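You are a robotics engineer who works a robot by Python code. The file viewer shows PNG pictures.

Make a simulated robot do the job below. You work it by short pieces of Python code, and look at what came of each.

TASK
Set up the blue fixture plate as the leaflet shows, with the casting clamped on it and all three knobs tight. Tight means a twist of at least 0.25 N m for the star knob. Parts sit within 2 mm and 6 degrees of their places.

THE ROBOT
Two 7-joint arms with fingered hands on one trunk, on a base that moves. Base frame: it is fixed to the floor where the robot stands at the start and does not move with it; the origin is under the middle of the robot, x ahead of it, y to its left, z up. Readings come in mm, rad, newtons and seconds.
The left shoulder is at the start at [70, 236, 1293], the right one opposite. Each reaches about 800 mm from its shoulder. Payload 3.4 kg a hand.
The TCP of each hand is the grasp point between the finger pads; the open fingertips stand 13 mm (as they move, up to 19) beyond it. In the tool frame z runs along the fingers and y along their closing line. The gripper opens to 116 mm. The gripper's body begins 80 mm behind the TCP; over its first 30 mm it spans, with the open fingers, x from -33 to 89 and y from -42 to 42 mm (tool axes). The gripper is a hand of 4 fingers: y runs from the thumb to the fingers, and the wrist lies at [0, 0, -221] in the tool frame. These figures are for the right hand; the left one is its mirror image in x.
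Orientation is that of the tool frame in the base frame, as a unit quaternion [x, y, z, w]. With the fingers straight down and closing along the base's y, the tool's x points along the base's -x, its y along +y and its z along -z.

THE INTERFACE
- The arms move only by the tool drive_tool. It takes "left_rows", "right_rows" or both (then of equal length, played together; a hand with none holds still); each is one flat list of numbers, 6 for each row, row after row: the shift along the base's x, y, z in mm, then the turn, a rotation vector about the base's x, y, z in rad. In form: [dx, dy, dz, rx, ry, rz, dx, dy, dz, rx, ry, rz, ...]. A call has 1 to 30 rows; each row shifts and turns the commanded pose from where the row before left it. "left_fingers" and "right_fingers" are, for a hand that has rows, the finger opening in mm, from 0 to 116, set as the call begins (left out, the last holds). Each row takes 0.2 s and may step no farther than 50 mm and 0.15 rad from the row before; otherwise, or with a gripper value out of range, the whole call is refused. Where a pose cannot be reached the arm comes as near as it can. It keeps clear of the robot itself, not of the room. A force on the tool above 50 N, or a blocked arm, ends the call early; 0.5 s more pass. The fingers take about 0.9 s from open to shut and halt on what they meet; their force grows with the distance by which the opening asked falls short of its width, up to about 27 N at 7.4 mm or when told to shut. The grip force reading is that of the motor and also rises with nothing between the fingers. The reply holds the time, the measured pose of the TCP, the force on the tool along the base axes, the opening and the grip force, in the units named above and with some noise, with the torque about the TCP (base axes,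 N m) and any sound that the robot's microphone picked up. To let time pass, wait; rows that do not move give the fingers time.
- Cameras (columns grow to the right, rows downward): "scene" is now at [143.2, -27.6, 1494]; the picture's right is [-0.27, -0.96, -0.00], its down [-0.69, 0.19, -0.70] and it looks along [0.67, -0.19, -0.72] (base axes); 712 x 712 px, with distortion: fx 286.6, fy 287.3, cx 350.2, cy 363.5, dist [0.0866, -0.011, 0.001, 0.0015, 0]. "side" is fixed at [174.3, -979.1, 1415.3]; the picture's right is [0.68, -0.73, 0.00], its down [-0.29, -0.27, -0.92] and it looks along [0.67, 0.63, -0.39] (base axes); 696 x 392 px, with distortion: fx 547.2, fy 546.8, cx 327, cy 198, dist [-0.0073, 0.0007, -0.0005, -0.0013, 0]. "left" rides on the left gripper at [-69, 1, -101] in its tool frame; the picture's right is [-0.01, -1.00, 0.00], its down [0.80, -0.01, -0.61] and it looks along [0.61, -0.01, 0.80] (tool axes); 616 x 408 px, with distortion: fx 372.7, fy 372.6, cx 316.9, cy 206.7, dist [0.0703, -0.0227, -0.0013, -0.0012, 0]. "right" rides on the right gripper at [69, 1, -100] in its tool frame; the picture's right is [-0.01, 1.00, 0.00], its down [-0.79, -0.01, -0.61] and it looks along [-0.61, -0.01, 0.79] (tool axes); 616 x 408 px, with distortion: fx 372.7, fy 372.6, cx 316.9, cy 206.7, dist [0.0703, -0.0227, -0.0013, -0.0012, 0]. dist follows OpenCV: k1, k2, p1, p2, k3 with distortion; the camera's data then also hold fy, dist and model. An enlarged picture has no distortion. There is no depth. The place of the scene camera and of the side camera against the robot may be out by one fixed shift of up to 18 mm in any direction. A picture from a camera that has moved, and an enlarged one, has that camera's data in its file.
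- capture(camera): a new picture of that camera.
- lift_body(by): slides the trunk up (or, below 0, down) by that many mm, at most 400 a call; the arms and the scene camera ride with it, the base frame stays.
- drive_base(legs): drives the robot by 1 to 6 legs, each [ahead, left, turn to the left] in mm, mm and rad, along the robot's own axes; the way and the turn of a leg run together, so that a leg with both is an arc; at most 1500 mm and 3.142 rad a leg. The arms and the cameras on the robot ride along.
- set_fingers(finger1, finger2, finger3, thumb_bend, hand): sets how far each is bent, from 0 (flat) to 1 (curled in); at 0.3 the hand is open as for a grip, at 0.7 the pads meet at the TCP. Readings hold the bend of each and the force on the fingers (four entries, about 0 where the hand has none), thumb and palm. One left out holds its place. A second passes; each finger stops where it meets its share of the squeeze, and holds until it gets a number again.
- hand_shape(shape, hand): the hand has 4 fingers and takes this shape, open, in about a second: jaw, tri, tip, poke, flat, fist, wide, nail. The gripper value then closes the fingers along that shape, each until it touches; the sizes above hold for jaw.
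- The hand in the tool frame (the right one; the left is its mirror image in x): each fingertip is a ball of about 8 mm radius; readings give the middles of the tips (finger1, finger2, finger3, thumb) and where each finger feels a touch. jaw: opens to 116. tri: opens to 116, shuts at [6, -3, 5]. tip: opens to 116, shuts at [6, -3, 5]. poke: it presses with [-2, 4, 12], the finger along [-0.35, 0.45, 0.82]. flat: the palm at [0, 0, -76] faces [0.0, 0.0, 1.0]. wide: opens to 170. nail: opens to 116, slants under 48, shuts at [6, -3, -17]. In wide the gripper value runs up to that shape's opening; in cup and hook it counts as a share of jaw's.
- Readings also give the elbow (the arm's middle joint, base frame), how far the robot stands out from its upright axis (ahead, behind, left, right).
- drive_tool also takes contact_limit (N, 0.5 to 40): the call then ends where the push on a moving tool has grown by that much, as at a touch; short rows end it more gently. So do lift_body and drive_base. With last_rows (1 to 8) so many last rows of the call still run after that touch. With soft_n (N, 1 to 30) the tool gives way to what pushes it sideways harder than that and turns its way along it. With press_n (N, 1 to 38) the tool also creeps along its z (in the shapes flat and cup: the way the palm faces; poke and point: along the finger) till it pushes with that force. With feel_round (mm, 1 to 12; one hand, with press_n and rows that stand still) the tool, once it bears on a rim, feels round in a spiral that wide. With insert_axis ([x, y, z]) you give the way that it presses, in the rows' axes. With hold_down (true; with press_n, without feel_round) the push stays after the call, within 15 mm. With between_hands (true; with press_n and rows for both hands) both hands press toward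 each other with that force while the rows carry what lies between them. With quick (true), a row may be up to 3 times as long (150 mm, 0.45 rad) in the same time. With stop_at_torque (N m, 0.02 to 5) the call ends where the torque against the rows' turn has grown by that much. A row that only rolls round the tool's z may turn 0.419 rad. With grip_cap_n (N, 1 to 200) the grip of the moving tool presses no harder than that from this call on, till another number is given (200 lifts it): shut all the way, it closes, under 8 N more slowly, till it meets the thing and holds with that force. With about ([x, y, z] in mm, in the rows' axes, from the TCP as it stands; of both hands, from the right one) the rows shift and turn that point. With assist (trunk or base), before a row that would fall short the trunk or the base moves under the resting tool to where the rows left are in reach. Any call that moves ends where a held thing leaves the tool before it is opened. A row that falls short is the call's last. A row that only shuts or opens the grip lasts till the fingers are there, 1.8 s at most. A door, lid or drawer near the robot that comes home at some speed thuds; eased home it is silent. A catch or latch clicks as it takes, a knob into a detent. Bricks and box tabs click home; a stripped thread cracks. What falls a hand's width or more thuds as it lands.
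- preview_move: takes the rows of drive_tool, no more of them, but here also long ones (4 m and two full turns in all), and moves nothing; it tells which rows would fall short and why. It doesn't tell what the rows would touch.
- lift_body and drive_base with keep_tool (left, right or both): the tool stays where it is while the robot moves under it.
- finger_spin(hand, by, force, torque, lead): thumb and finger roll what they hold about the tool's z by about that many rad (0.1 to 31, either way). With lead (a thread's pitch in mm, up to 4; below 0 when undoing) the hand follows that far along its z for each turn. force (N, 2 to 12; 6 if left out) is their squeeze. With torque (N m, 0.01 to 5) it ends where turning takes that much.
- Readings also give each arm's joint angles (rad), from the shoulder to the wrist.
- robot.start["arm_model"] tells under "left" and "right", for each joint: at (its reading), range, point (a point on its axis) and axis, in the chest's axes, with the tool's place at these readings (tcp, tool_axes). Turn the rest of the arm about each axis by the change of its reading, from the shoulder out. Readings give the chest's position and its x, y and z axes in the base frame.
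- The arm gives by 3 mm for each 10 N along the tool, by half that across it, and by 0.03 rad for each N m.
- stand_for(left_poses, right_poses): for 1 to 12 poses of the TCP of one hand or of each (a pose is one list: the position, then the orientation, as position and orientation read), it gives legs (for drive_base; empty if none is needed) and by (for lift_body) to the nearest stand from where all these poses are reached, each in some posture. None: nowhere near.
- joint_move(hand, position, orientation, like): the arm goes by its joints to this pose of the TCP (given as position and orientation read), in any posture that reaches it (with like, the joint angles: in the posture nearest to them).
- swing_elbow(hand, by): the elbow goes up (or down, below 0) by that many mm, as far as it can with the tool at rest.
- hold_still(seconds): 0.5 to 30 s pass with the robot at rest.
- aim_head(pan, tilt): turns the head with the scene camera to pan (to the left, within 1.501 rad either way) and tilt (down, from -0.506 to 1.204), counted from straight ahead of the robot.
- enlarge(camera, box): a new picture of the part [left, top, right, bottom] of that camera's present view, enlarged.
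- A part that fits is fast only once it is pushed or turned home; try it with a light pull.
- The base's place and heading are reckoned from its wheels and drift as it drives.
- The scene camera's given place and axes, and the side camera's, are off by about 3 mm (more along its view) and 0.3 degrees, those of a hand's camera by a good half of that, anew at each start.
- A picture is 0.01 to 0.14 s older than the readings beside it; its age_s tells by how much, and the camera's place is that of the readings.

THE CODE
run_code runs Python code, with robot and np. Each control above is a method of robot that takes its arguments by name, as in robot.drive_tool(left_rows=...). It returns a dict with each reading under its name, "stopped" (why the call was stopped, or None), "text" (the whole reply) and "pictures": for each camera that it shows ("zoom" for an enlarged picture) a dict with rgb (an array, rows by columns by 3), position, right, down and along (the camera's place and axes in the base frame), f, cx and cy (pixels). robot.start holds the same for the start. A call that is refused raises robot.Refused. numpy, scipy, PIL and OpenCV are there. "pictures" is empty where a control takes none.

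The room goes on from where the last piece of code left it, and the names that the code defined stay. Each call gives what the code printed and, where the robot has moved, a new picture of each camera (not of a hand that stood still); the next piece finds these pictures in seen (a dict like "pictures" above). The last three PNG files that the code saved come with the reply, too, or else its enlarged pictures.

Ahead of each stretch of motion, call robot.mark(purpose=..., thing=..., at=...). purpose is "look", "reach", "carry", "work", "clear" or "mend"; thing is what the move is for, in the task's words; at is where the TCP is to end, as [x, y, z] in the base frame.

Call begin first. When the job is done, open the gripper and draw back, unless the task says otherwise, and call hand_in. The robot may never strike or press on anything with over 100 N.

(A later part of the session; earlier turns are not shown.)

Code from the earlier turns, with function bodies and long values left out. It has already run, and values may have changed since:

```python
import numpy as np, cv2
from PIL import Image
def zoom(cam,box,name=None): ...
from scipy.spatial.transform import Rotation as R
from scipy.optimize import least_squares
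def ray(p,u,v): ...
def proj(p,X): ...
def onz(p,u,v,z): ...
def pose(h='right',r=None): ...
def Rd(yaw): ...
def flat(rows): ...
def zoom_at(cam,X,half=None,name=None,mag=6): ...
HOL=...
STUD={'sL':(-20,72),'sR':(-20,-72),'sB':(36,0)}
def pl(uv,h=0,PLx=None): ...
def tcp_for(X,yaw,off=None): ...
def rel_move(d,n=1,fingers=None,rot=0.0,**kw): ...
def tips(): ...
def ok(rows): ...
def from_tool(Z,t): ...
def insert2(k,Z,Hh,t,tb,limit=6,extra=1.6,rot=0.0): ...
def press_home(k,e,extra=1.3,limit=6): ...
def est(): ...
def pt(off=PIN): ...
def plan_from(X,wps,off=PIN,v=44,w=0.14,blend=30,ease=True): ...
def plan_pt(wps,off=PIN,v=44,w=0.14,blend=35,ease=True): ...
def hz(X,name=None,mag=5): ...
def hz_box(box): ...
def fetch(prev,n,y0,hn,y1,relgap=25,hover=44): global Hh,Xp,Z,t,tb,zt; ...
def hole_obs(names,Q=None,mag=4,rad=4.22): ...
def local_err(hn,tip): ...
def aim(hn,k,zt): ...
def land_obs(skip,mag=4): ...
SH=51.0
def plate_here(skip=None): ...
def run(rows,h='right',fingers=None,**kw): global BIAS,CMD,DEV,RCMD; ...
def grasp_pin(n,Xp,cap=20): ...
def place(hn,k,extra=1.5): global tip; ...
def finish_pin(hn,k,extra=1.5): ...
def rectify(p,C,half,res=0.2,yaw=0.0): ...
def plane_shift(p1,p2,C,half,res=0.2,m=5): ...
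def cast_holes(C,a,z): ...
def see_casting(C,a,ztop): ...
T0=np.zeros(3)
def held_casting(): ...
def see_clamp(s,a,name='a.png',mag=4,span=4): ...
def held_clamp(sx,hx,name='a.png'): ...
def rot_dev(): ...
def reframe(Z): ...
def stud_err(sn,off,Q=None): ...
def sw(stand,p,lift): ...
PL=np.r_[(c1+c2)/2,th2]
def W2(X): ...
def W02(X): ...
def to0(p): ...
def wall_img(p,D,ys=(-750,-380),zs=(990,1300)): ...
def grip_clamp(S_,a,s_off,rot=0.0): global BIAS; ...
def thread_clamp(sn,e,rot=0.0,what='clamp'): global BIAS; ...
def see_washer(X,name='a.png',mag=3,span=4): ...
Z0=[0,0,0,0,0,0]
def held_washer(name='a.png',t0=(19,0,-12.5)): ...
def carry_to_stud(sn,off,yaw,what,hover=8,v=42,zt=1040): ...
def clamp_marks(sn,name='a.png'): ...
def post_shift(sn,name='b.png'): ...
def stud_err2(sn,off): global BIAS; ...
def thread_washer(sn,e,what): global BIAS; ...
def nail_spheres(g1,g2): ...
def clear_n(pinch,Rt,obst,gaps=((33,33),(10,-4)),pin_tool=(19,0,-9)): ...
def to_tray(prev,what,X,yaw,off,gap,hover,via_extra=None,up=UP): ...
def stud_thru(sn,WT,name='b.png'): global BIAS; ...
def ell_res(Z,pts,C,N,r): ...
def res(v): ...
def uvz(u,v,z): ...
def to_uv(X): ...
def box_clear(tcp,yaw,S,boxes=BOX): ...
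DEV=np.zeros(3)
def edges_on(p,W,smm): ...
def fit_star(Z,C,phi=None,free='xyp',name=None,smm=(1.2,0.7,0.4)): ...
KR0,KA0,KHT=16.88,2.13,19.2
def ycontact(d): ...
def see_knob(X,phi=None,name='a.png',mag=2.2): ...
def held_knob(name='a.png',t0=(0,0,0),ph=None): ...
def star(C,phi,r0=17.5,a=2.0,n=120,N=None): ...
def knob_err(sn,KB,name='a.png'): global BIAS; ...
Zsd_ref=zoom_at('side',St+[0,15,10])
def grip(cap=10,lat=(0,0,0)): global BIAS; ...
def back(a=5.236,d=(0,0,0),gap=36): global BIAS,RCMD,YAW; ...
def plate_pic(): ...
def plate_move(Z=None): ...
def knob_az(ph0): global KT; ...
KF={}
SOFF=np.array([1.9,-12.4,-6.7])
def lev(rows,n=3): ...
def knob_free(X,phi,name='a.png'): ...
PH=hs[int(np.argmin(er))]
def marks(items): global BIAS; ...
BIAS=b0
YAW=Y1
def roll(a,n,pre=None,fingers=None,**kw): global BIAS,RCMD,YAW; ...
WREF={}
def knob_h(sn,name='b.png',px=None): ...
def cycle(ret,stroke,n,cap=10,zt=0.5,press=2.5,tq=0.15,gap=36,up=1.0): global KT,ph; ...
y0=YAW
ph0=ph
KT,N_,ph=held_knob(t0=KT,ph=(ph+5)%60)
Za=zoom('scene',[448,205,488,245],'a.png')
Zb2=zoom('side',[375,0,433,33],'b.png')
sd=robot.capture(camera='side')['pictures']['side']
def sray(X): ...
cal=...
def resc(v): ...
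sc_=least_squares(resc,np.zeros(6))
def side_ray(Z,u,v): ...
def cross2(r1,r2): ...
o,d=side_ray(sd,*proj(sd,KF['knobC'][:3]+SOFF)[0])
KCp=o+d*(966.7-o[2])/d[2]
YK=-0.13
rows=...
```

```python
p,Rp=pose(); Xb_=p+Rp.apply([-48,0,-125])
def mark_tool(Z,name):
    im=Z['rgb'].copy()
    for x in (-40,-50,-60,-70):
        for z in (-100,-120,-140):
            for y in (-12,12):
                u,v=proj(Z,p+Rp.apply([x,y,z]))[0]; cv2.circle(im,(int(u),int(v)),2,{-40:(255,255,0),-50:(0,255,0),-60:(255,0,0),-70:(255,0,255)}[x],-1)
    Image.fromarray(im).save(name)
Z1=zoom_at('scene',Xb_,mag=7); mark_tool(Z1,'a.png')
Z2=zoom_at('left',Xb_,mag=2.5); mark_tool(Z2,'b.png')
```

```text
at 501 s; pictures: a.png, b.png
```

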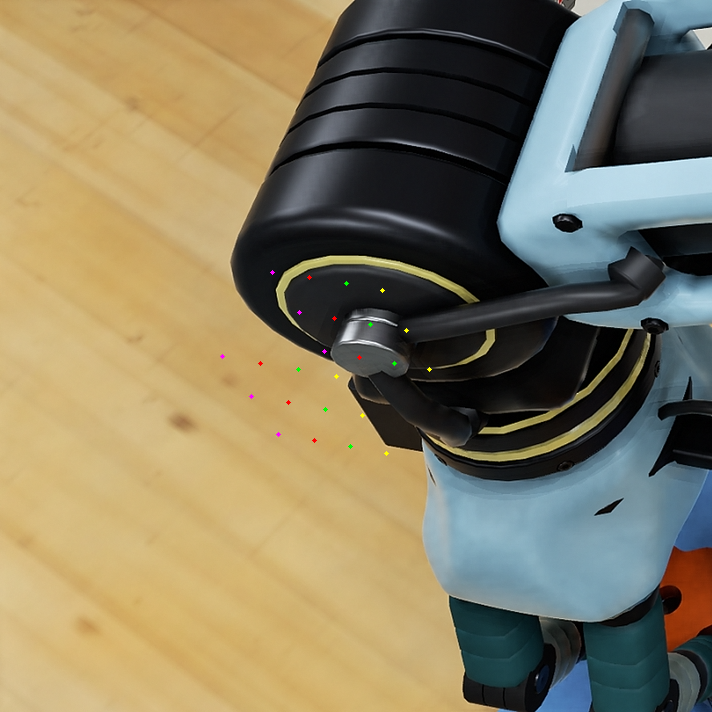

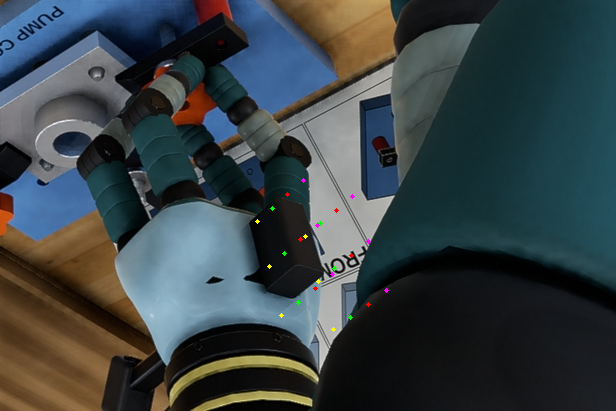

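```python
robot.mark(purpose='clear',thing='second star knob',at=[float(v) for v in est()[0]+[0,0,32]])
w=Rd(YAW).apply([KT[0],KT[1],0])
r=run([[0.5*w[0],0.5*w[1],0,0,0,0],[0,0,12,0,0,0],[0,0,19,0,0,0]],fingers=34); tips()
robot.mark(purpose='reach',thing='third star knob',at=[float(v) for v in KCp])
rows=plan_pt([([600,-175,1050],1.6),([680,-320,1046],1.2),(np.r_[KCp[:2]+[-50,16],1018],0.0),(KCp+[-25,2,31],YK)],off=T0,v=44,blend=25); rows=lev(rows); print(len(rows))
if ok(rows):
    r=run(rows,fingers=30); RCMD=Rd(YK); tips(); print(r['right_joint angles'],r['right_elbow'])
    Kp,phi,q=knob_free(KCp,0.39)
    zoom_at('side',KCp+[0,0,130],name='b.png',mag=2.2); zoom_at('scene',KCp+[0,0,130],name='c.png',mag=4)
```

```text
t 502.3 p [ 565.6  -54.5 1047.6] yaw 1.827 tilt [-6. -5.] F [-0.6, -0.7, 0.6] T [0.0, -0.04, 0.0] gap 36.6 gf 0.1 stop None
    {"right joints allow a turn about the tool's z of": [1.222, -4.712]}
     dev [ 0.08 -0.3   0.83] rot [-5.  6. -4.] bias [-0.58  1.76 -2.15]
tips [[18.4, 24.6, 4.3], [-18.8, 26.0, 3.7], [-19.5, -24.7, 4.2], [18.4, -25.2, 4.0]] ff [0.1, 0.0, 0.0, 0.0, 0.1, 0.0] bend [0.58, 0.58, 0.58, 0.57]
levelling by [3. 5. 2.]
19
t 507.4 p [ 993.4 -664.9  997.8] yaw -0.134 tilt [ 3. 18.] F [-0.2, 0.0, 0.0] T [-0.01, -0.01, 0.02] gap 28.5 gf 0.0 stop None
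    {"right joints allow a turn about the tool's z of": [1.047, -4.887]}
     dev [-0.39 -0.75 -0.28] rot [14.  1. -6.] bias [-0.65  1.63 -2.2 ]
tips [[18.5, 23.0, 5.2], [-18.8, 23.6, 5.1], [-19.3, -22.6, 5.1], [18.3, -22.9, 4.6]] ff [0.1, 0.1, 0.0, 0.0, 0.1, 0.0] bend [0.6, 0.59, 0.6, 0.6]
[1.049, 1.372, -1.696, 0.946, -1.23, 0.995, 1.899] [729.9, -695.7, 1377.1]
knob [1017.35 -662.47  967.69    0.42] 0.94 in tool [-23.29   4.15  29.96] phase 31.6 offset [ 23.63   1.09 -29.96] DEV [-0.39 -0.75 -0.28]
at 507 s; pictures: scene, right, side, a.png, b.png, c.png
```

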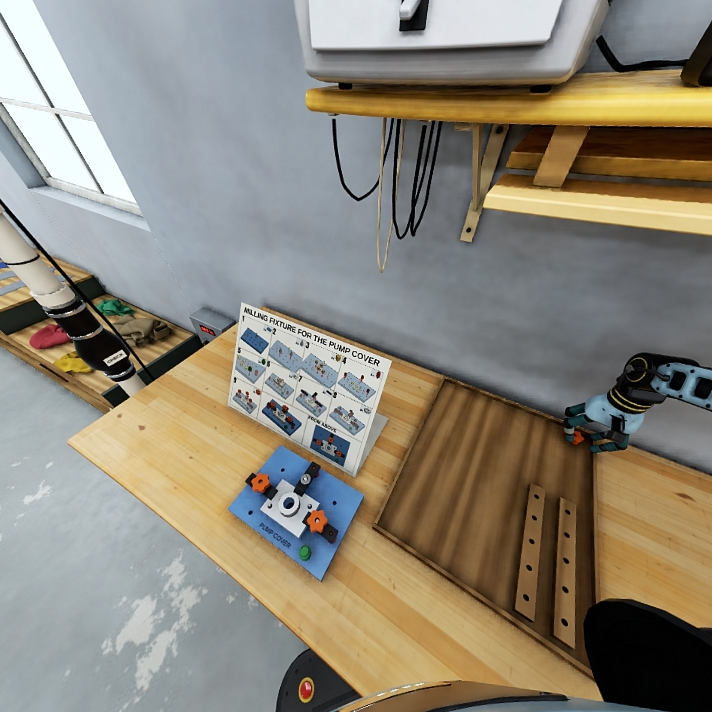

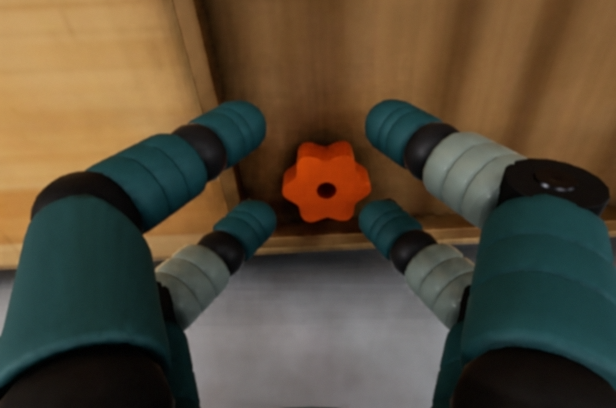

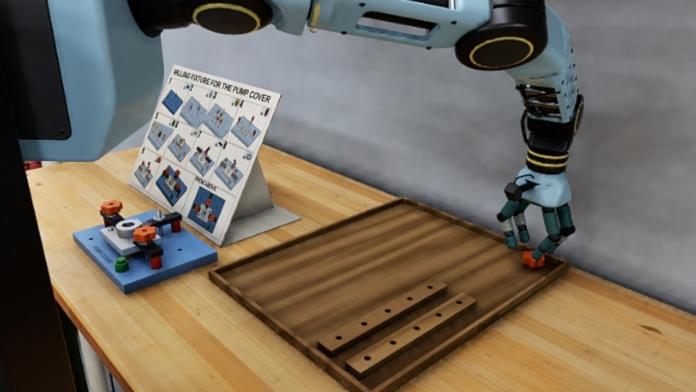

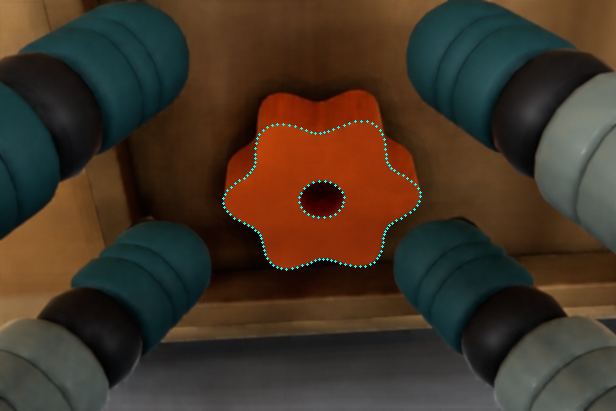

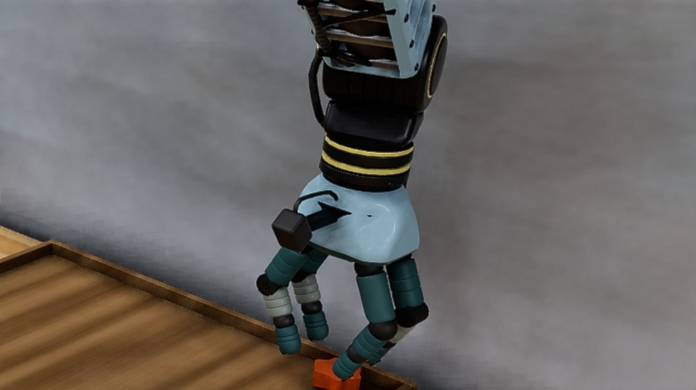

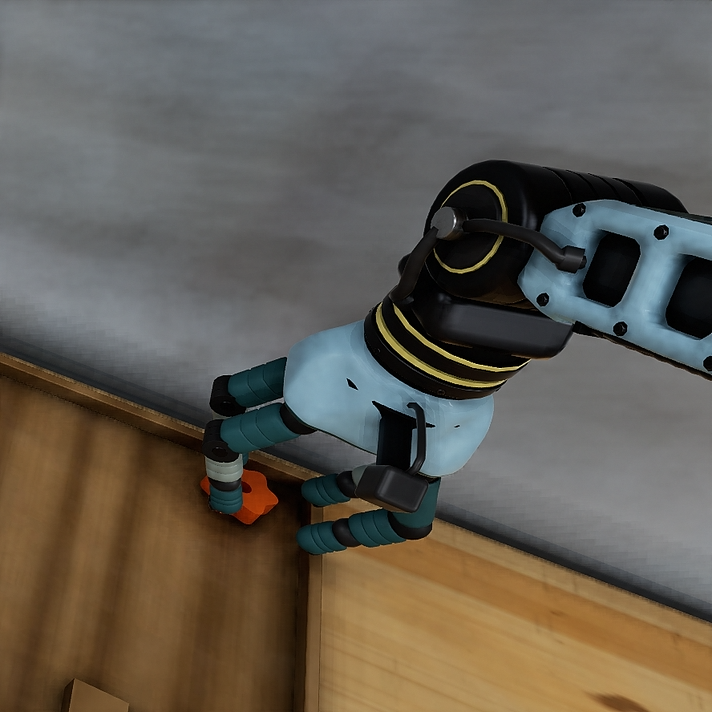

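```python
Zr=reframe(zoom('right',[200,150,430,302],'b.png'))
full=reframe(dict(robot.capture(camera='right')['pictures']['right']))
g=cv2.cvtColor(full['rgb'],cv2.COLOR_RGB2GRAY).astype(float); print(np.round(g[218:262,315:325].mean(1)).astype(int))
for n,u,v,z in (('back rim inner top',320,234,960.3),('back rim outer top',320,244,960.3),('back rim foot',320,219,948.3),('right rim inner top',235,175,960.3)):
    print(n,Rd(YK).inv().apply(onz(full,u,v,z)-Kp))
G=Kp+0.5*DEV; d=G+[0,0,20]-est()[0]
rows=np.array([np.r_[d/6,-0.008/6,0.003/6,0.028/6]]*6)
b0=BIAS.copy(); r=run(rows,contact_limit=3); YK+=0.028; RCMD=Rd(YK); tips()
Kp,phi,q=knob_free(Kp,phi)
```

```text
[60 46 30 17 11  9 10 10 11 11 11 12 13 15 17 20 30 44 52 52 52 54 55 56 56 57 57 60 62 61 58 55 51 42 34 30 28 28 27 28 28 29 30 32]
back rim inner top [-31.26  -2.73   7.39]
back rim outer top [-37.99  -2.76   7.39]
back rim foot [-31.52  -2.63  19.39]
right rim inner top [  3.53 -39.6    7.39]
t 509.1 p [1017.3 -663.   988.3] yaw -0.108 tilt [0. 4.] F [-0.2, 0.5, 0.1] T [-0.01, 0.01, 0.0] gap 28.5 gf 0.2 stop None
    {"right joints allow a turn about the tool's z of": [1.222, -4.712]}
     dev [0.29 0.48 0.02] rot [12. -3. -6.] bias [-0.6   1.71 -2.2 ]
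tips [[18.5, 23.0, 5.2], [-18.8, 23.6, 5.1], [-19.3, -22.6, 5.1], [18.3, -22.9, 4.6]] ff [0.1, 0.0, 0.0, 0.0, 0.0, 0.0] bend [0.6, 0.59, 0.6, 0.6]
knob [1017.32 -663.54  967.45    0.42] 0.93 in tool [-0.18 -0.76 20.1 ] phase 30.0 offset [  0.11  -0.77 -20.1 ] DEV [0.29 0.48 0.02]
at 509 s; pictures: scene, right, side, b.png, a.png
```

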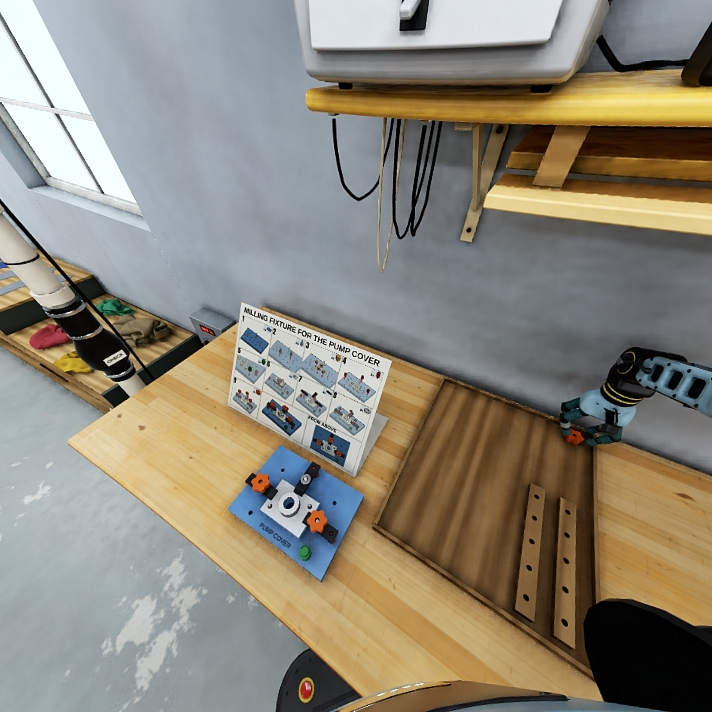

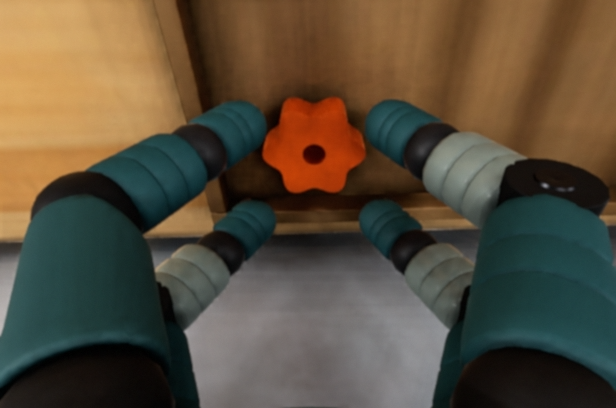

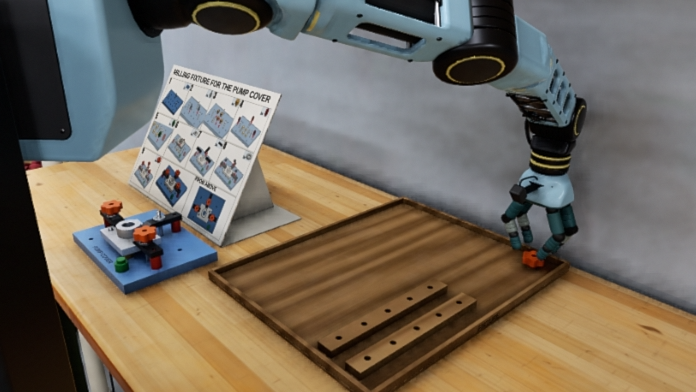

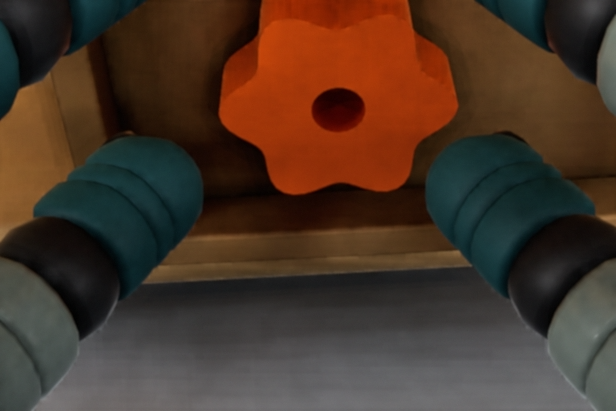

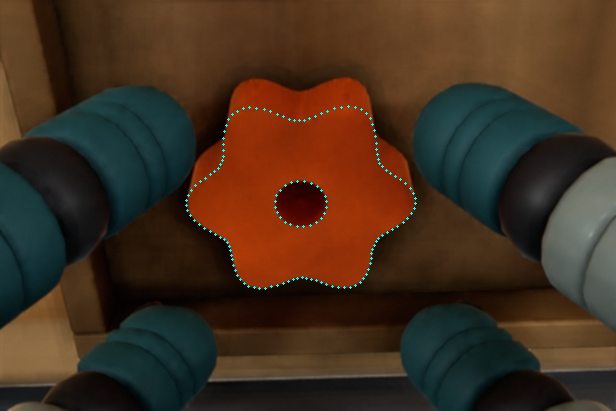

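```python
d=Kp+0.4*DEV-est()[0]
rows=[[d[0],d[1],-4,0,0,0],[0,0,-4.5,0,0,0],[0,0,-4.5,0,0,0],[0,0,-4,0,0,0],[0,0,d[2]+17,0,0,0]]
r=run(rows,contact_limit=3); tips()
Kp,phi,q=knob_free(Kp,phi)
```

```text
t 510.8 p [1019.7 -665.3  967.9] yaw -0.100 tilt [0. 6.] F [-0.2, 0.2, 0.2] T [0.02, -0.02, 0.01] gap 28.5 gf 0.0 stop None
    {"right joints allow a turn about the tool's z of": [1.396, -4.538]}
     dev [ 0.92 -1.05 -0.03] rot [ 6. -0.  2.] bias [-0.44  1.53 -2.2 ]
tips [[18.5, 23.0, 5.2], [-18.8, 23.6, 5.1], [-19.3, -22.6, 5.1], [18.3, -22.9, 4.6]] ff [0.0, 0.0, 0.0, 0.1, 0.0, 0.0] bend [0.6, 0.59, 0.6, 0.6]
knob [1016.94 -662.6   967.83    0.42] 0.97 in tool [ 0.75  0.86 -0.38] phase 29.7 offset [-0.66  0.93  0.38] DEV [ 0.92 -1.05 -0.03]
at 511 s; pictures: scene, right, side, a.png
```

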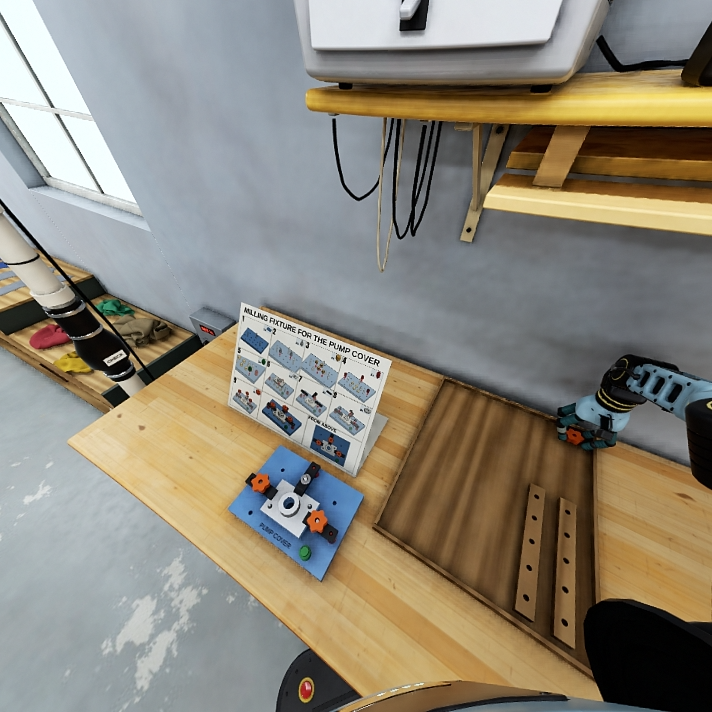

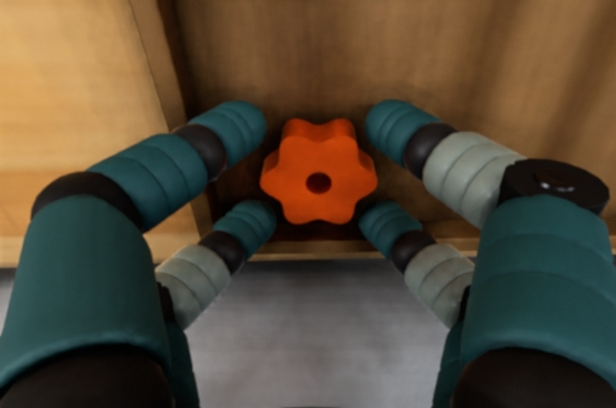

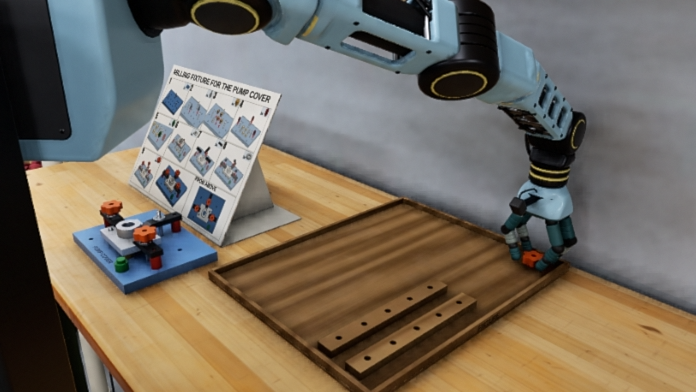

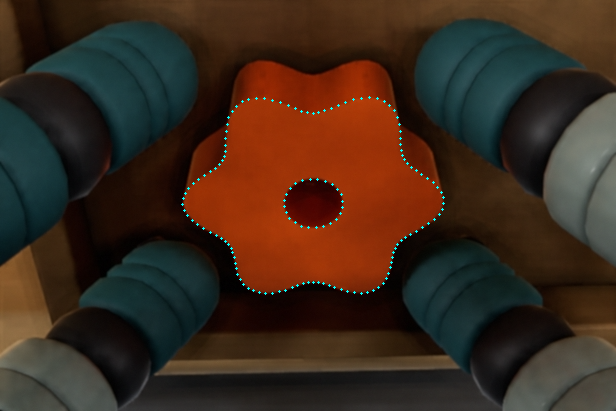

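```python
r=run([[-0.6,0.8,0,0,0,0],Z0,Z0,Z0],fingers=0,grip_cap_n=13); tips()
KT,KNn,ph=held_knob(t0=(0,0,-0.4),ph=30); KB=KT-KNn*KHT
SN1='sB'; Y1=6.55; St=pl(STUD[SN1],SH); X0=pt(KB)
rows=plan_pt([(X0+[-2,0,42],YK),(X0+[-75,60,66],0.7),([820,-480,1028],2.6),([680,-315,1034],4.7),([628,-200,1042],6.0),(np.r_[St[:2],1042],Y1),(St+[0,0,12],Y1)],off=KB,v=42,w=0.33,blend=25)
print(len(rows),np.abs(rows[:,5]).max(),rows[:,5].sum(),np.linalg.norm(rows[:,:3],axis=1).max())
print(np.c_[est()[0]+np.cumsum(rows[:,:3],0),YK+np.cumsum(rows[:,5])].round(1))
print(robot.preview_move(right_rows=flat(rows))['text'])
```

```text
t 513.3 p [1017.8 -661.9  968.7] yaw -0.100 tilt [0. 4.] F [-0.4, -0.6, 0.1] T [-0.01, 0.0, 0.0] gap 14.3 gf 13.0 stop None
    {'left_mean force': [-0.16, 0.17, 0.13], 'right_mean force': [0.02, -0.08, 0.16], 'right_touch': [[15.9, 9.5, 4.7], [-14.5, 11.0, 4.1], [-14.6, -10.1, 3.9], [15.1, -9.8, 3.5]], "right joints allow a turn about the tool's z of": [1.222, -4.712]}
     dev [-0.08  1.37  0.69] rot [ 4. -0.  2.] bias [-0.45  1.77 -2.08]
tips [[19.4, 13.7, 4.2], [-18.1, 13.5, 4.0], [-19.3, -14.0, 4.5], [19.5, -13.2, 3.3]] ff [13.2, 13.0, 11.9, 0.0, 12.7, 0.1] bend [0.66, 0.66, 0.66, 0.66]
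knob top in tool [ 0.37  0.5  -1.  ] (flat fit [-0.01  0.5  -0.4 ] 0.8 ) q 0.85 normal [-0.01  0.02 -1.  ] phase 27.8
23 0.32796236822977365 6.651999999999999 39.97528542661004
[[1016.  -662.5  988.4   -0.1]
 [ 995.9 -646.7 1015.9    0.1]
 [ 966.  -622.  1025.7    0.4]
 [ 938.4 -598.2 1033.5    0.8]
 [ 916.8 -576.7 1036.2    1.1]
 [ 895.6 -555.5 1038.4    1.4]
 [ 874.5 -534.3 1040.5    1.7]
 [ 853.4 -513.2 1042.7    2.1]
 [ 832.2 -492.2 1044.9    2.4]
 [ 810.8 -469.3 1046.5    2.7]
 [ 788.9 -443.7 1047.5    3.1]
 [ 767.  -418.1 1048.4    3.4]
 [ 745.1 -392.5 1049.4    3.7]
 [ 723.4 -366.9 1050.3    4. ]
 [ 701.6 -341.2 1051.3    4.4]
 [ 681.2 -315.  1052.4    4.7]
 [ 666.9 -286.5 1054.2    5. ]
 [ 654.  -257.5 1056.2    5.4]
 [ 641.  -228.4 1058.2    5.7]
 [ 629.1 -197.3 1059.9    6. ]
 [ 622.  -158.4 1060.2    6.3]
 [ 618.  -132.9 1054.1    6.5]
 [ 617.9 -132.5 1041.6    6.5]]
every row is in reach
right fingertips at the last pose, as now bent (base frame): [[596.0, -124.0, 1038.0], [633.0, -114.0, 1038.0], [640.0, -141.0, 1038.0], [603.0, -150.0, 1038.0]]
at 513 s; pictures: scene, right, side, a.png
```

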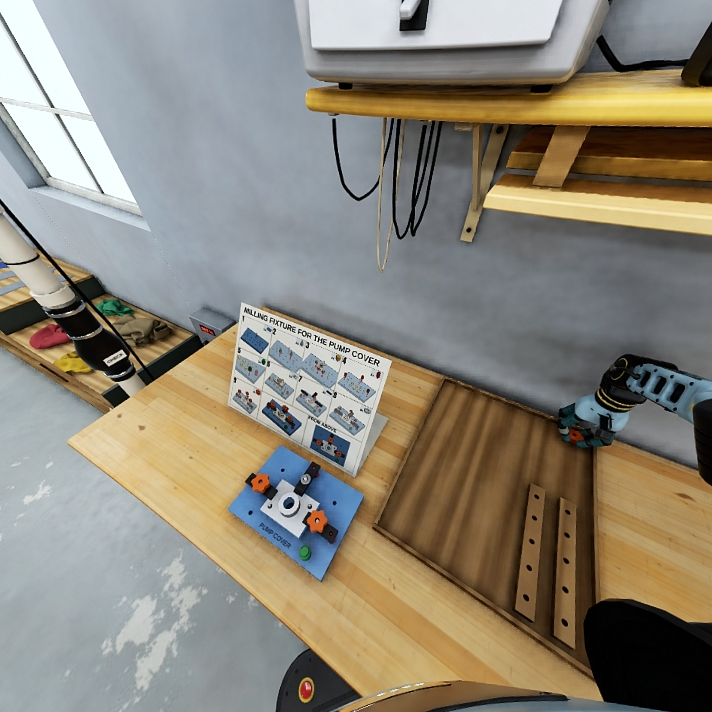

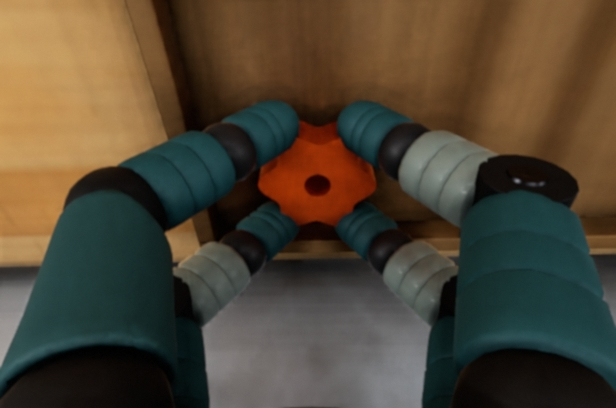

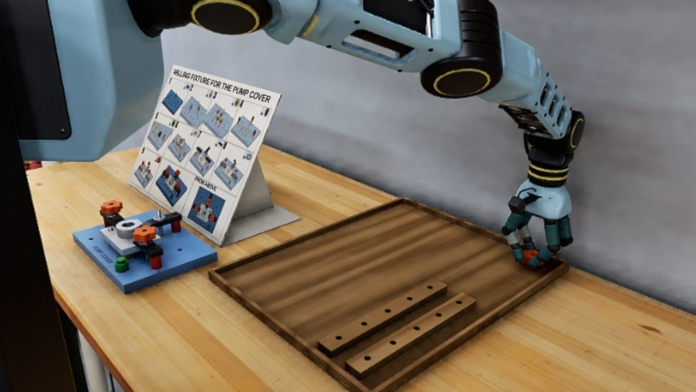

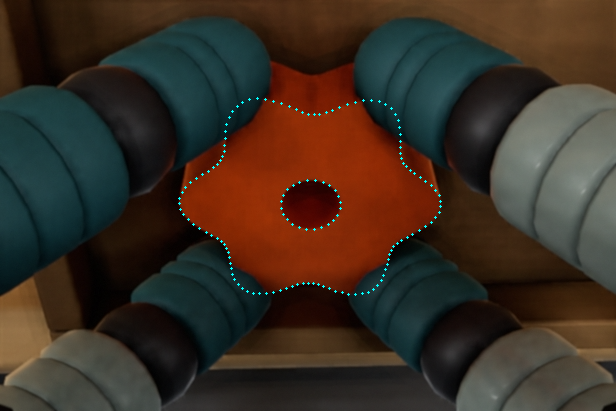

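```python
robot.mark(purpose='carry',thing='third star knob',at=[float(a) for a in tcp_for(St,Y1,KB)])
r=run(rows,quick=True); RCMD=Rd(Y1); tips(); print(r['right_joint angles'],r['right_elbow'],r['trunk travel left (down, up)'])
if not r['stopped']:
    KT,KNn,ph=held_knob(t0=KT,ph=ph); KB=KT-KNn*KHT
    marks([('b3',HOL['b3'],PH,2.2,4),('hBR',HOL['hBR'],0,4.22,4),('bore',(-20,0),42.2,11.35,3)])
    Zk=knob_err(SN1,KB); print(DEV); zoom_at('side',St+[0,15,10],name='c.png')
```

```text
t 519.4 p [ 619.2 -133.6 1041.1] yaw 0.265 tilt [-0.  2.] F [-0.3, 0.1, -0.1] T [0.0, -0.03, -0.03] gap 13.4 gf 13.0 stop None
    {'right_touch': [[15.2, 9.1, 4.1], [-14.8, 10.2, 4.2], [-14.9, -10.3, 3.8], [15.0, -10.3, 4.4]], "right joints allow a turn about the tool's z of": [6.283, 0.0]}
     dev [ 0.62 -0.92 -0.55] rot [ 2.  0. -2.] bias [-0.34  1.61 -2.18]
tips [[19.4, 13.7, 4.2], [-18.1, 13.5, 4.0], [-19.3, -14.0, 4.5], [19.5, -13.2, 3.3]] ff [13.7, 15.9, 15.3, 0.1, 15.3, 0.0] bend [0.66, 0.66, 0.66, 0.66]
[1.342, 0.272, -1.792, 1.573, -1.803, 1.29, -2.901] [735.6, -403.0, 1353.7] [-927.0, 13.0]
knob top in tool [-0.44  0.07  0.44] (flat fit [ 0.47  0.05 -1.  ] 0.78 ) q 0.88 normal [ 0.02 -0.01 -1.  ] phase 28.9
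b3 (array([4.09, 3.84]), 0.17)
hBR (array([-0.6 ,  2.09]), 1.0)
bore (array([-1.85,  0.94]), 0.21)
washer shift {10.5: (array([-0.22, -0.49]), 0.14), 11: (array([-0.77,  1.36]), 0.22)} nominal e [ -1.29  -0.27 -10.08]
[ 0.62 -0.92 -0.55]
at 519 s; pictures: scene, right, side, b.png, a.png, c.png
```

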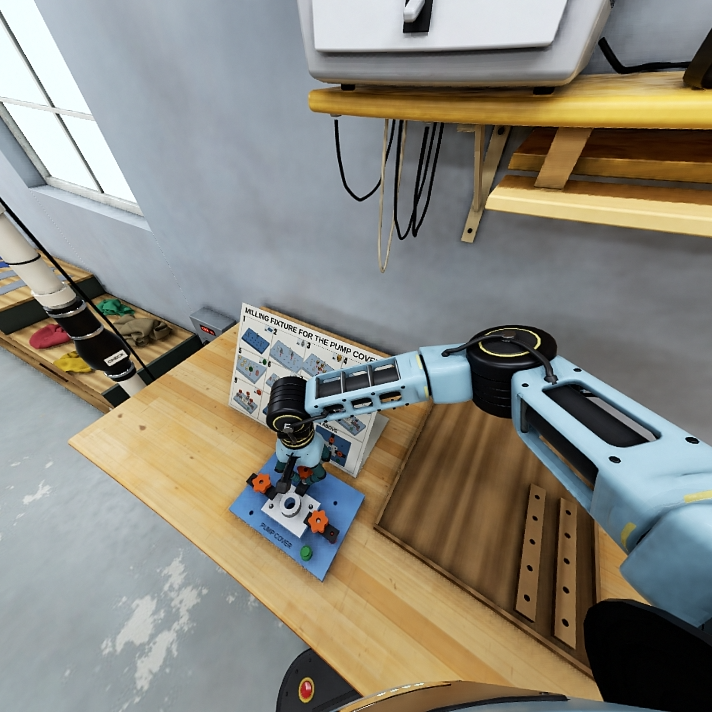

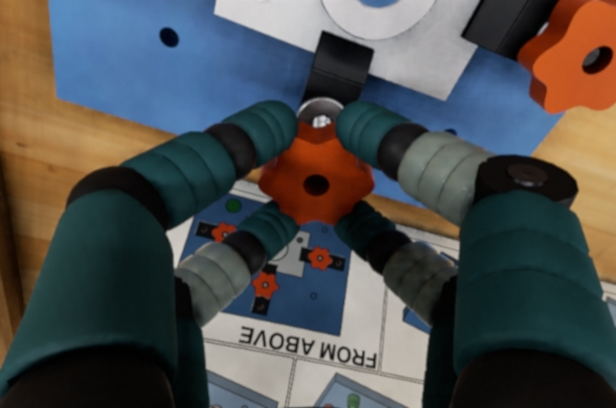

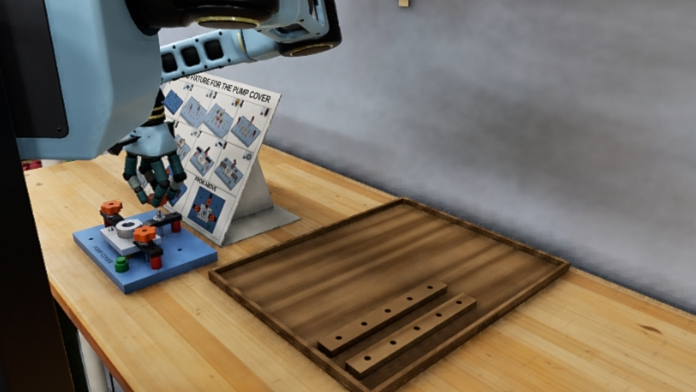

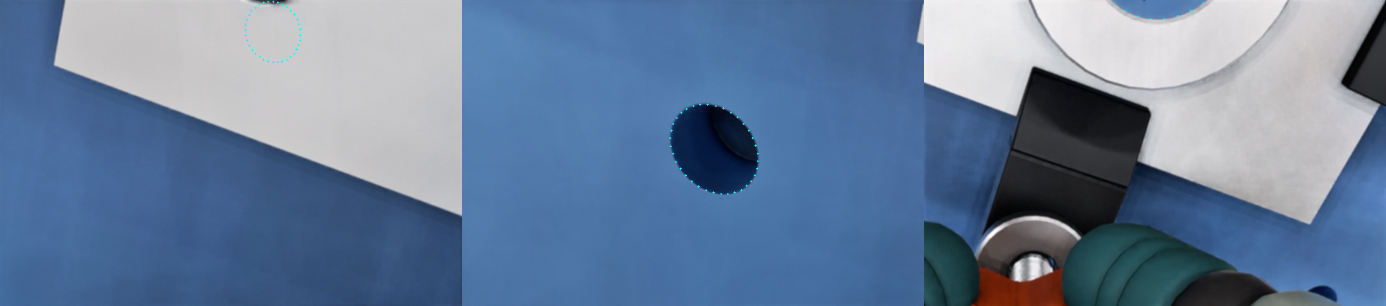

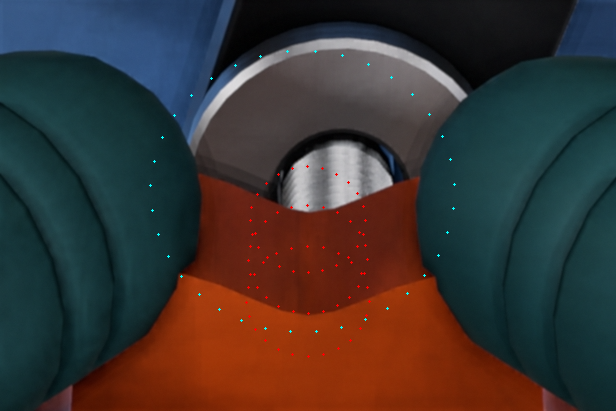

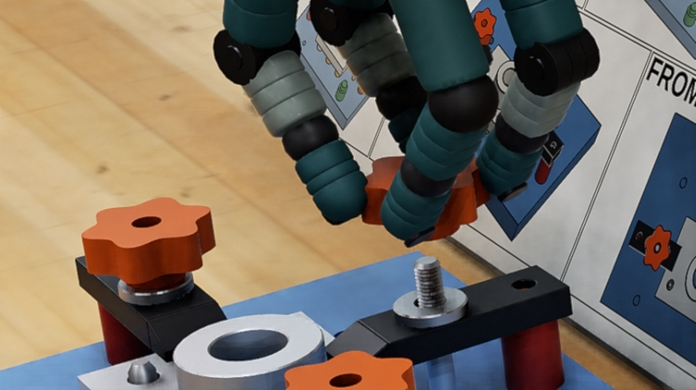

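```python
r=rel_move([-2.1,1.2,-7.0],2); tips()
KT,KNn,ph=held_knob(t0=KT,ph=ph); KB=KT-KNn*KHT
marks([('hBR',HOL['hBR'],0,4.22,4),('boss',(-20,0),42.2,20.45,3)])
Zk=knob_err(SN1,KB); print(DEV); zoom_at('side',St+[0,15,10],name='c.png')
```

```text
t 520.5 p [ 615.7 -131.3 1034. ] yaw 0.263 tilt [-0.  2.] F [0.7, 0.8, -0.8] T [0.0, 0.01, -0.02] gap 13.5 gf 12.6 stop None
    {'right_touch': [[15.4, 10.5, 3.5], [-14.8, 9.7, 4.0], [-15.9, -9.7, 3.5], [14.7, -10.4, 4.8]], "right joints allow a turn about the tool's z of": [6.283, 0.0]}
     dev [-0.28  0.32 -0.19] rot [ 2.  0. -4.] bias [-0.39  1.66 -2.21]
tips [[19.4, 13.7, 4.2], [-18.1, 13.5, 4.0], [-19.3, -14.0, 4.5], [19.5, -13.2, 3.3]] ff [13.8, 15.9, 15.3, 0.1, 15.4, 0.0] bend [0.66, 0.66, 0.66, 0.66]
knob top in tool [-0.35  0.05  0.26] (flat fit [-0.44  0.04  0.44] 0.82 ) q 0.88 normal [ 0.02  0.01 -1.  ] phase 28.8
hBR (array([-0.2 ,  1.34]), 1.0)
boss (array([-1.  ,  0.44]), 0.4)
washer shift {10.5: (array([-0.92,  0.53]), 0.18), 11: (array([-0.88,  1.26]), 0.26)} nominal e [ 0.88 -1.24 -3.47]
[-0.28  0.32 -0.19]
at 520 s; pictures: scene, right, side, b.png, a.png, c.png
```

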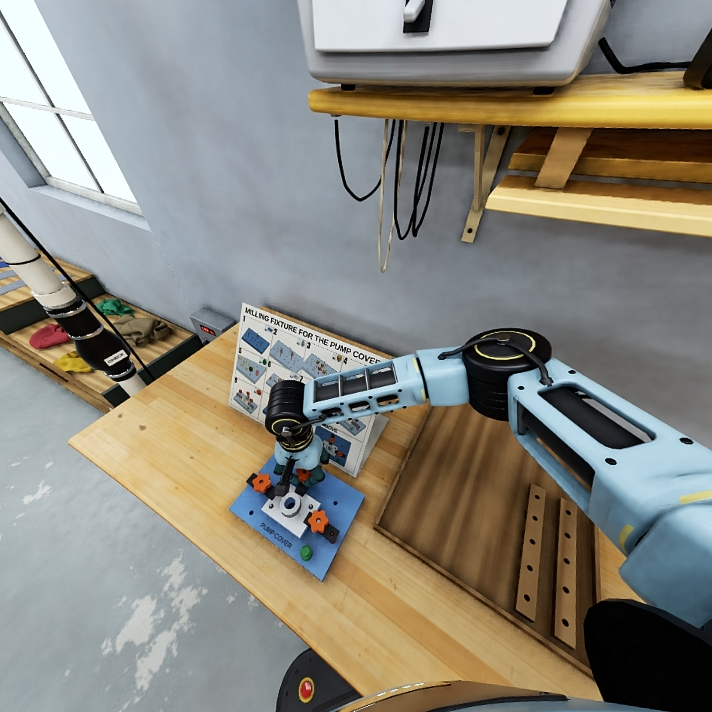

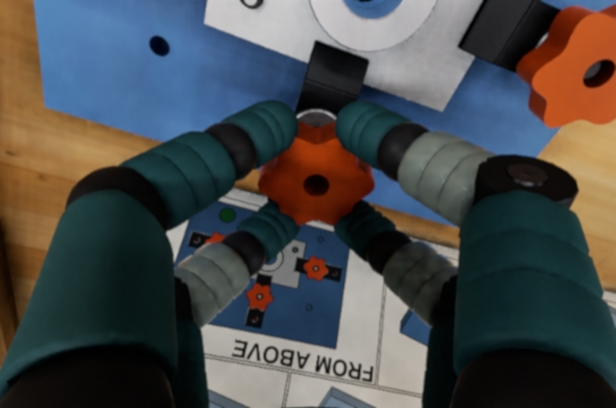

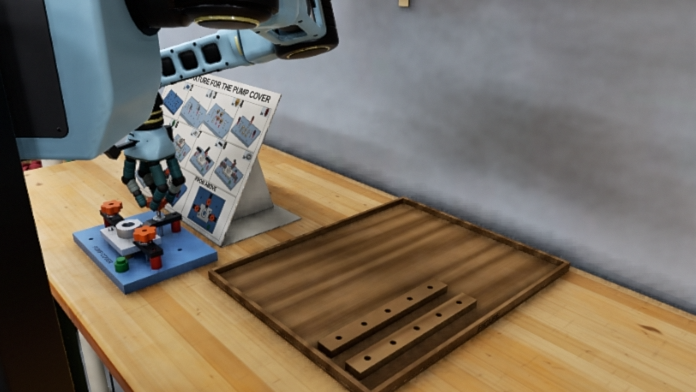

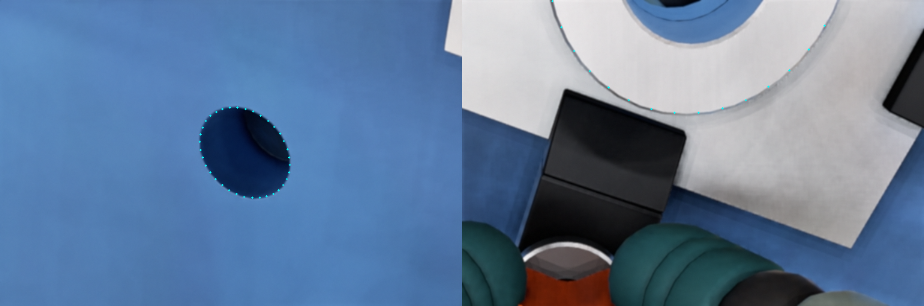

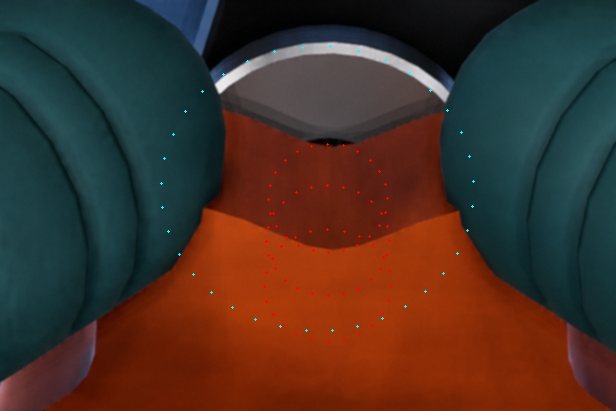

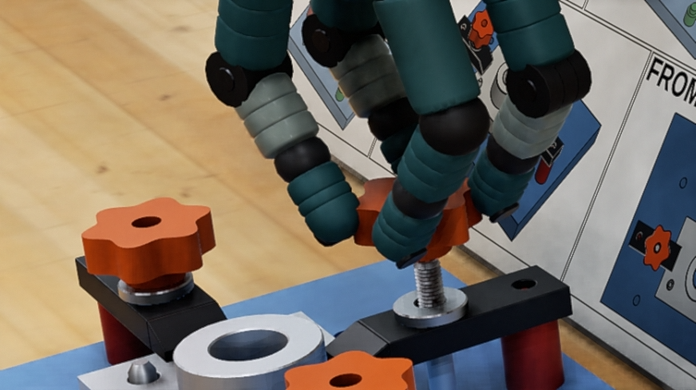

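```python
robot.mark(purpose='work',thing='set the third star knob on its stud and screw it on',at=[float(v) for v in est()[0]+[0,0,-16]])
b0=BIAS.copy(); z0=pt(KB)[2]
r=run([[0.15,0.1,-1.2,0,0,0]]+[[0,0,-1.7,0,0,0]]*5+[[0,0,-1.0,0,0,0]]*5,contact_limit=4.5); tips(); BIAS=b0
KT,KNn,ph=held_knob(t0=KT,ph=ph); KB=KT-KNn*KHT
print('knob bottom above plate',pt(KB)[2]-PL[2],'went',z0-pt(KB)[2])
print(robot.preview_move(right_rows=flat([[0,0,0,0,0,-5.76/15]]*15))['text'])
h=knob_h(SN1,px=(462,292)); zoom_at('left',St+[0,0,10],name='c.png')
```

```text
t 523.3 p [ 616.6 -131.8 1024.2] yaw 0.265 tilt [-0.  2.] F [2.1, -0.2, -0.4] T [-0.01, 0.0, 0.03] gap 13.4 gf 13.2 stop stopped in row 11 (right hand): the force on the tool changed by as much as was asked; the commanded pose now lies on the row's line, as far along as the tool got
    {'right_touch': [[14.9, 10.1, 4.2], [-15.0, 10.3, 4.0], [-15.0, -11.0, 4.1], [16.4, -9.5, 3.4]], "right joints allow a turn about the tool's z of": [6.283, 0.0], 'stopped in row 11 (right hand)': "the force on the tool changed by as much as was asked; the commanded pose now lies on the row's line, as far along as the tool got"}
tips [[19.4, 12.7, 4.3], [-18.1, 13.5, 4.0], [-19.3, -14.0, 4.5], [19.5, -13.2, 3.3]] ff [14.4, 15.3, 15.4, 0.1, 15.0, 0.0] bend [0.67, 0.66, 0.66, 0.66]
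knob top in tool [-0.46 -0.22  0.31] (flat fit [-0.36 -0.23  0.26] 0.78 ) q 0.83 normal [ 0.03 -0.   -1.  ] phase 28.8
knob bottom above plate 43.89501260586917 went 10.70809339230766
every row is in reach
right fingertips at the last pose, as now bent (base frame): [[593.0, -136.0, 1019.0], [619.0, -108.0, 1019.0], [639.0, -128.0, 1019.0], [612.0, -154.0, 1019.0]]
   knob top over washer [ 0.12  0.   22.25] 0.62
at 523 s; pictures: scene, right, side, a.png, b.png, c.png
```

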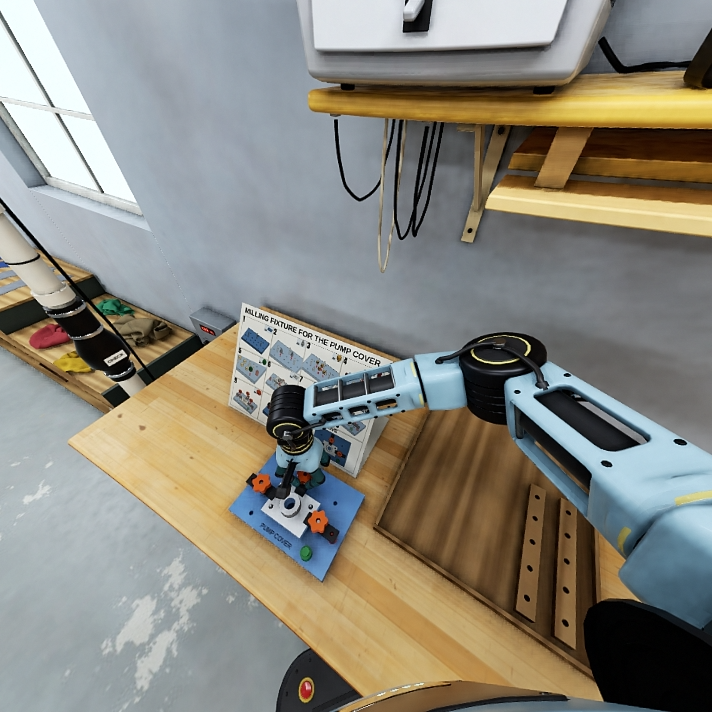

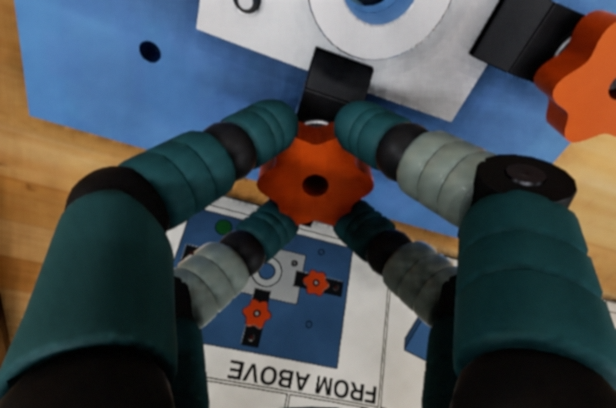

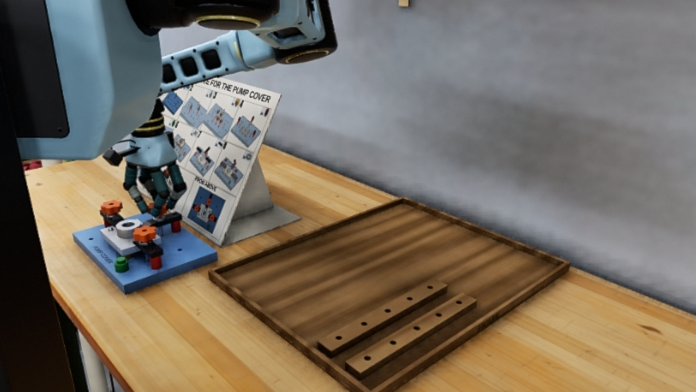

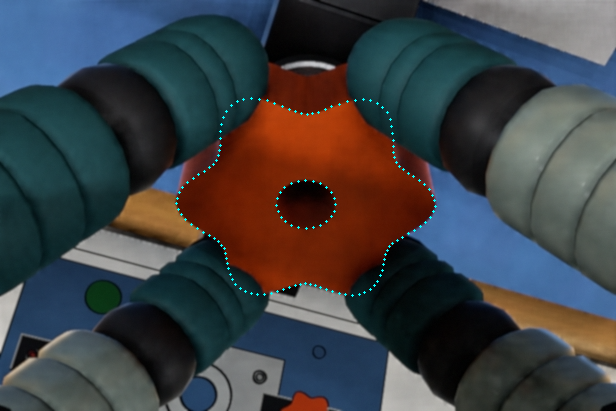

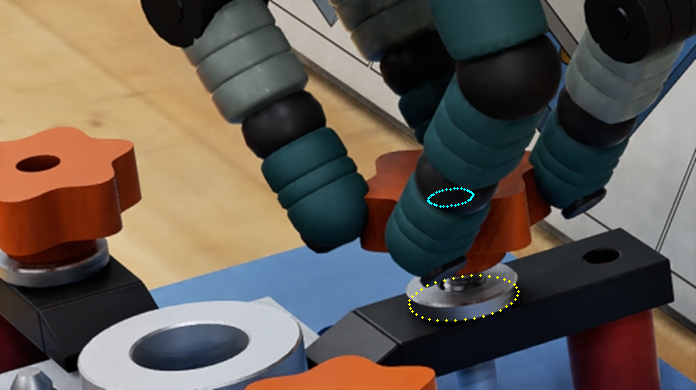

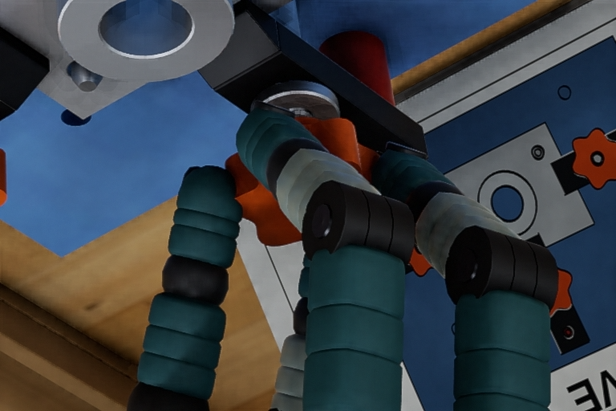

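```python
YAW=Y1
Xw=pl(STUD['sB'],37.9); Z=zoom_at('side',Xw+[0,15,8],mag=9); WREF['sB']=onz(Z,463,283,Xw[2]+SOFF[2])
r=roll(-5.76,15,pre=[0.5,0,-0.8],press_n=3,stop_at_torque=0.15); tips()
KT,KNn,ph=held_knob(t0=KT,ph=ph); h=knob_h(SN1); zoom_at('left',St,name='c.png')
```

```text
t 527.3 p [ 617.3 -132.  1021.9] yaw 0.781 tilt [-6. -0.] F [0.0, -1.2, 1.9] T [0.0, 0.0, 0.07] gap 13.7 gf 13.0 stop None
    {'right_touch': [[14.6, 9.7, 3.8], [-15.5, 9.8, 3.9], [-15.6, -10.4, 4.5], [14.9, -9.6, 4.5]], "right joints allow a turn about the tool's z of": [0.698, -5.76]}
   YAW 0.79 j [0.798, 0.211, -1.199, 1.518, -2.332, 1.655, 2.63] elbow [680.5, -432.7, 1238.8]
tips [[19.0, 13.7, 4.2], [-18.1, 13.5, 4.0], [-19.3, -14.0, 4.5], [19.5, -13.2, 3.3]] ff [15.3, 16.0, 16.8, 0.0, 17.3, 0.0] bend [0.67, 0.66, 0.66, 0.66]
knob top in tool [ 0.03  0.17 -0.64] (flat fit [-0.54  0.21  0.31] 0.74 ) q 0.82 normal [-0.    0.01 -1.  ] phase 29.8
   knob top over washer [ 0.19  0.   23.18] 1.0
at 527 s; pictures: scene, right, side, a.png, b.png, c.png
```

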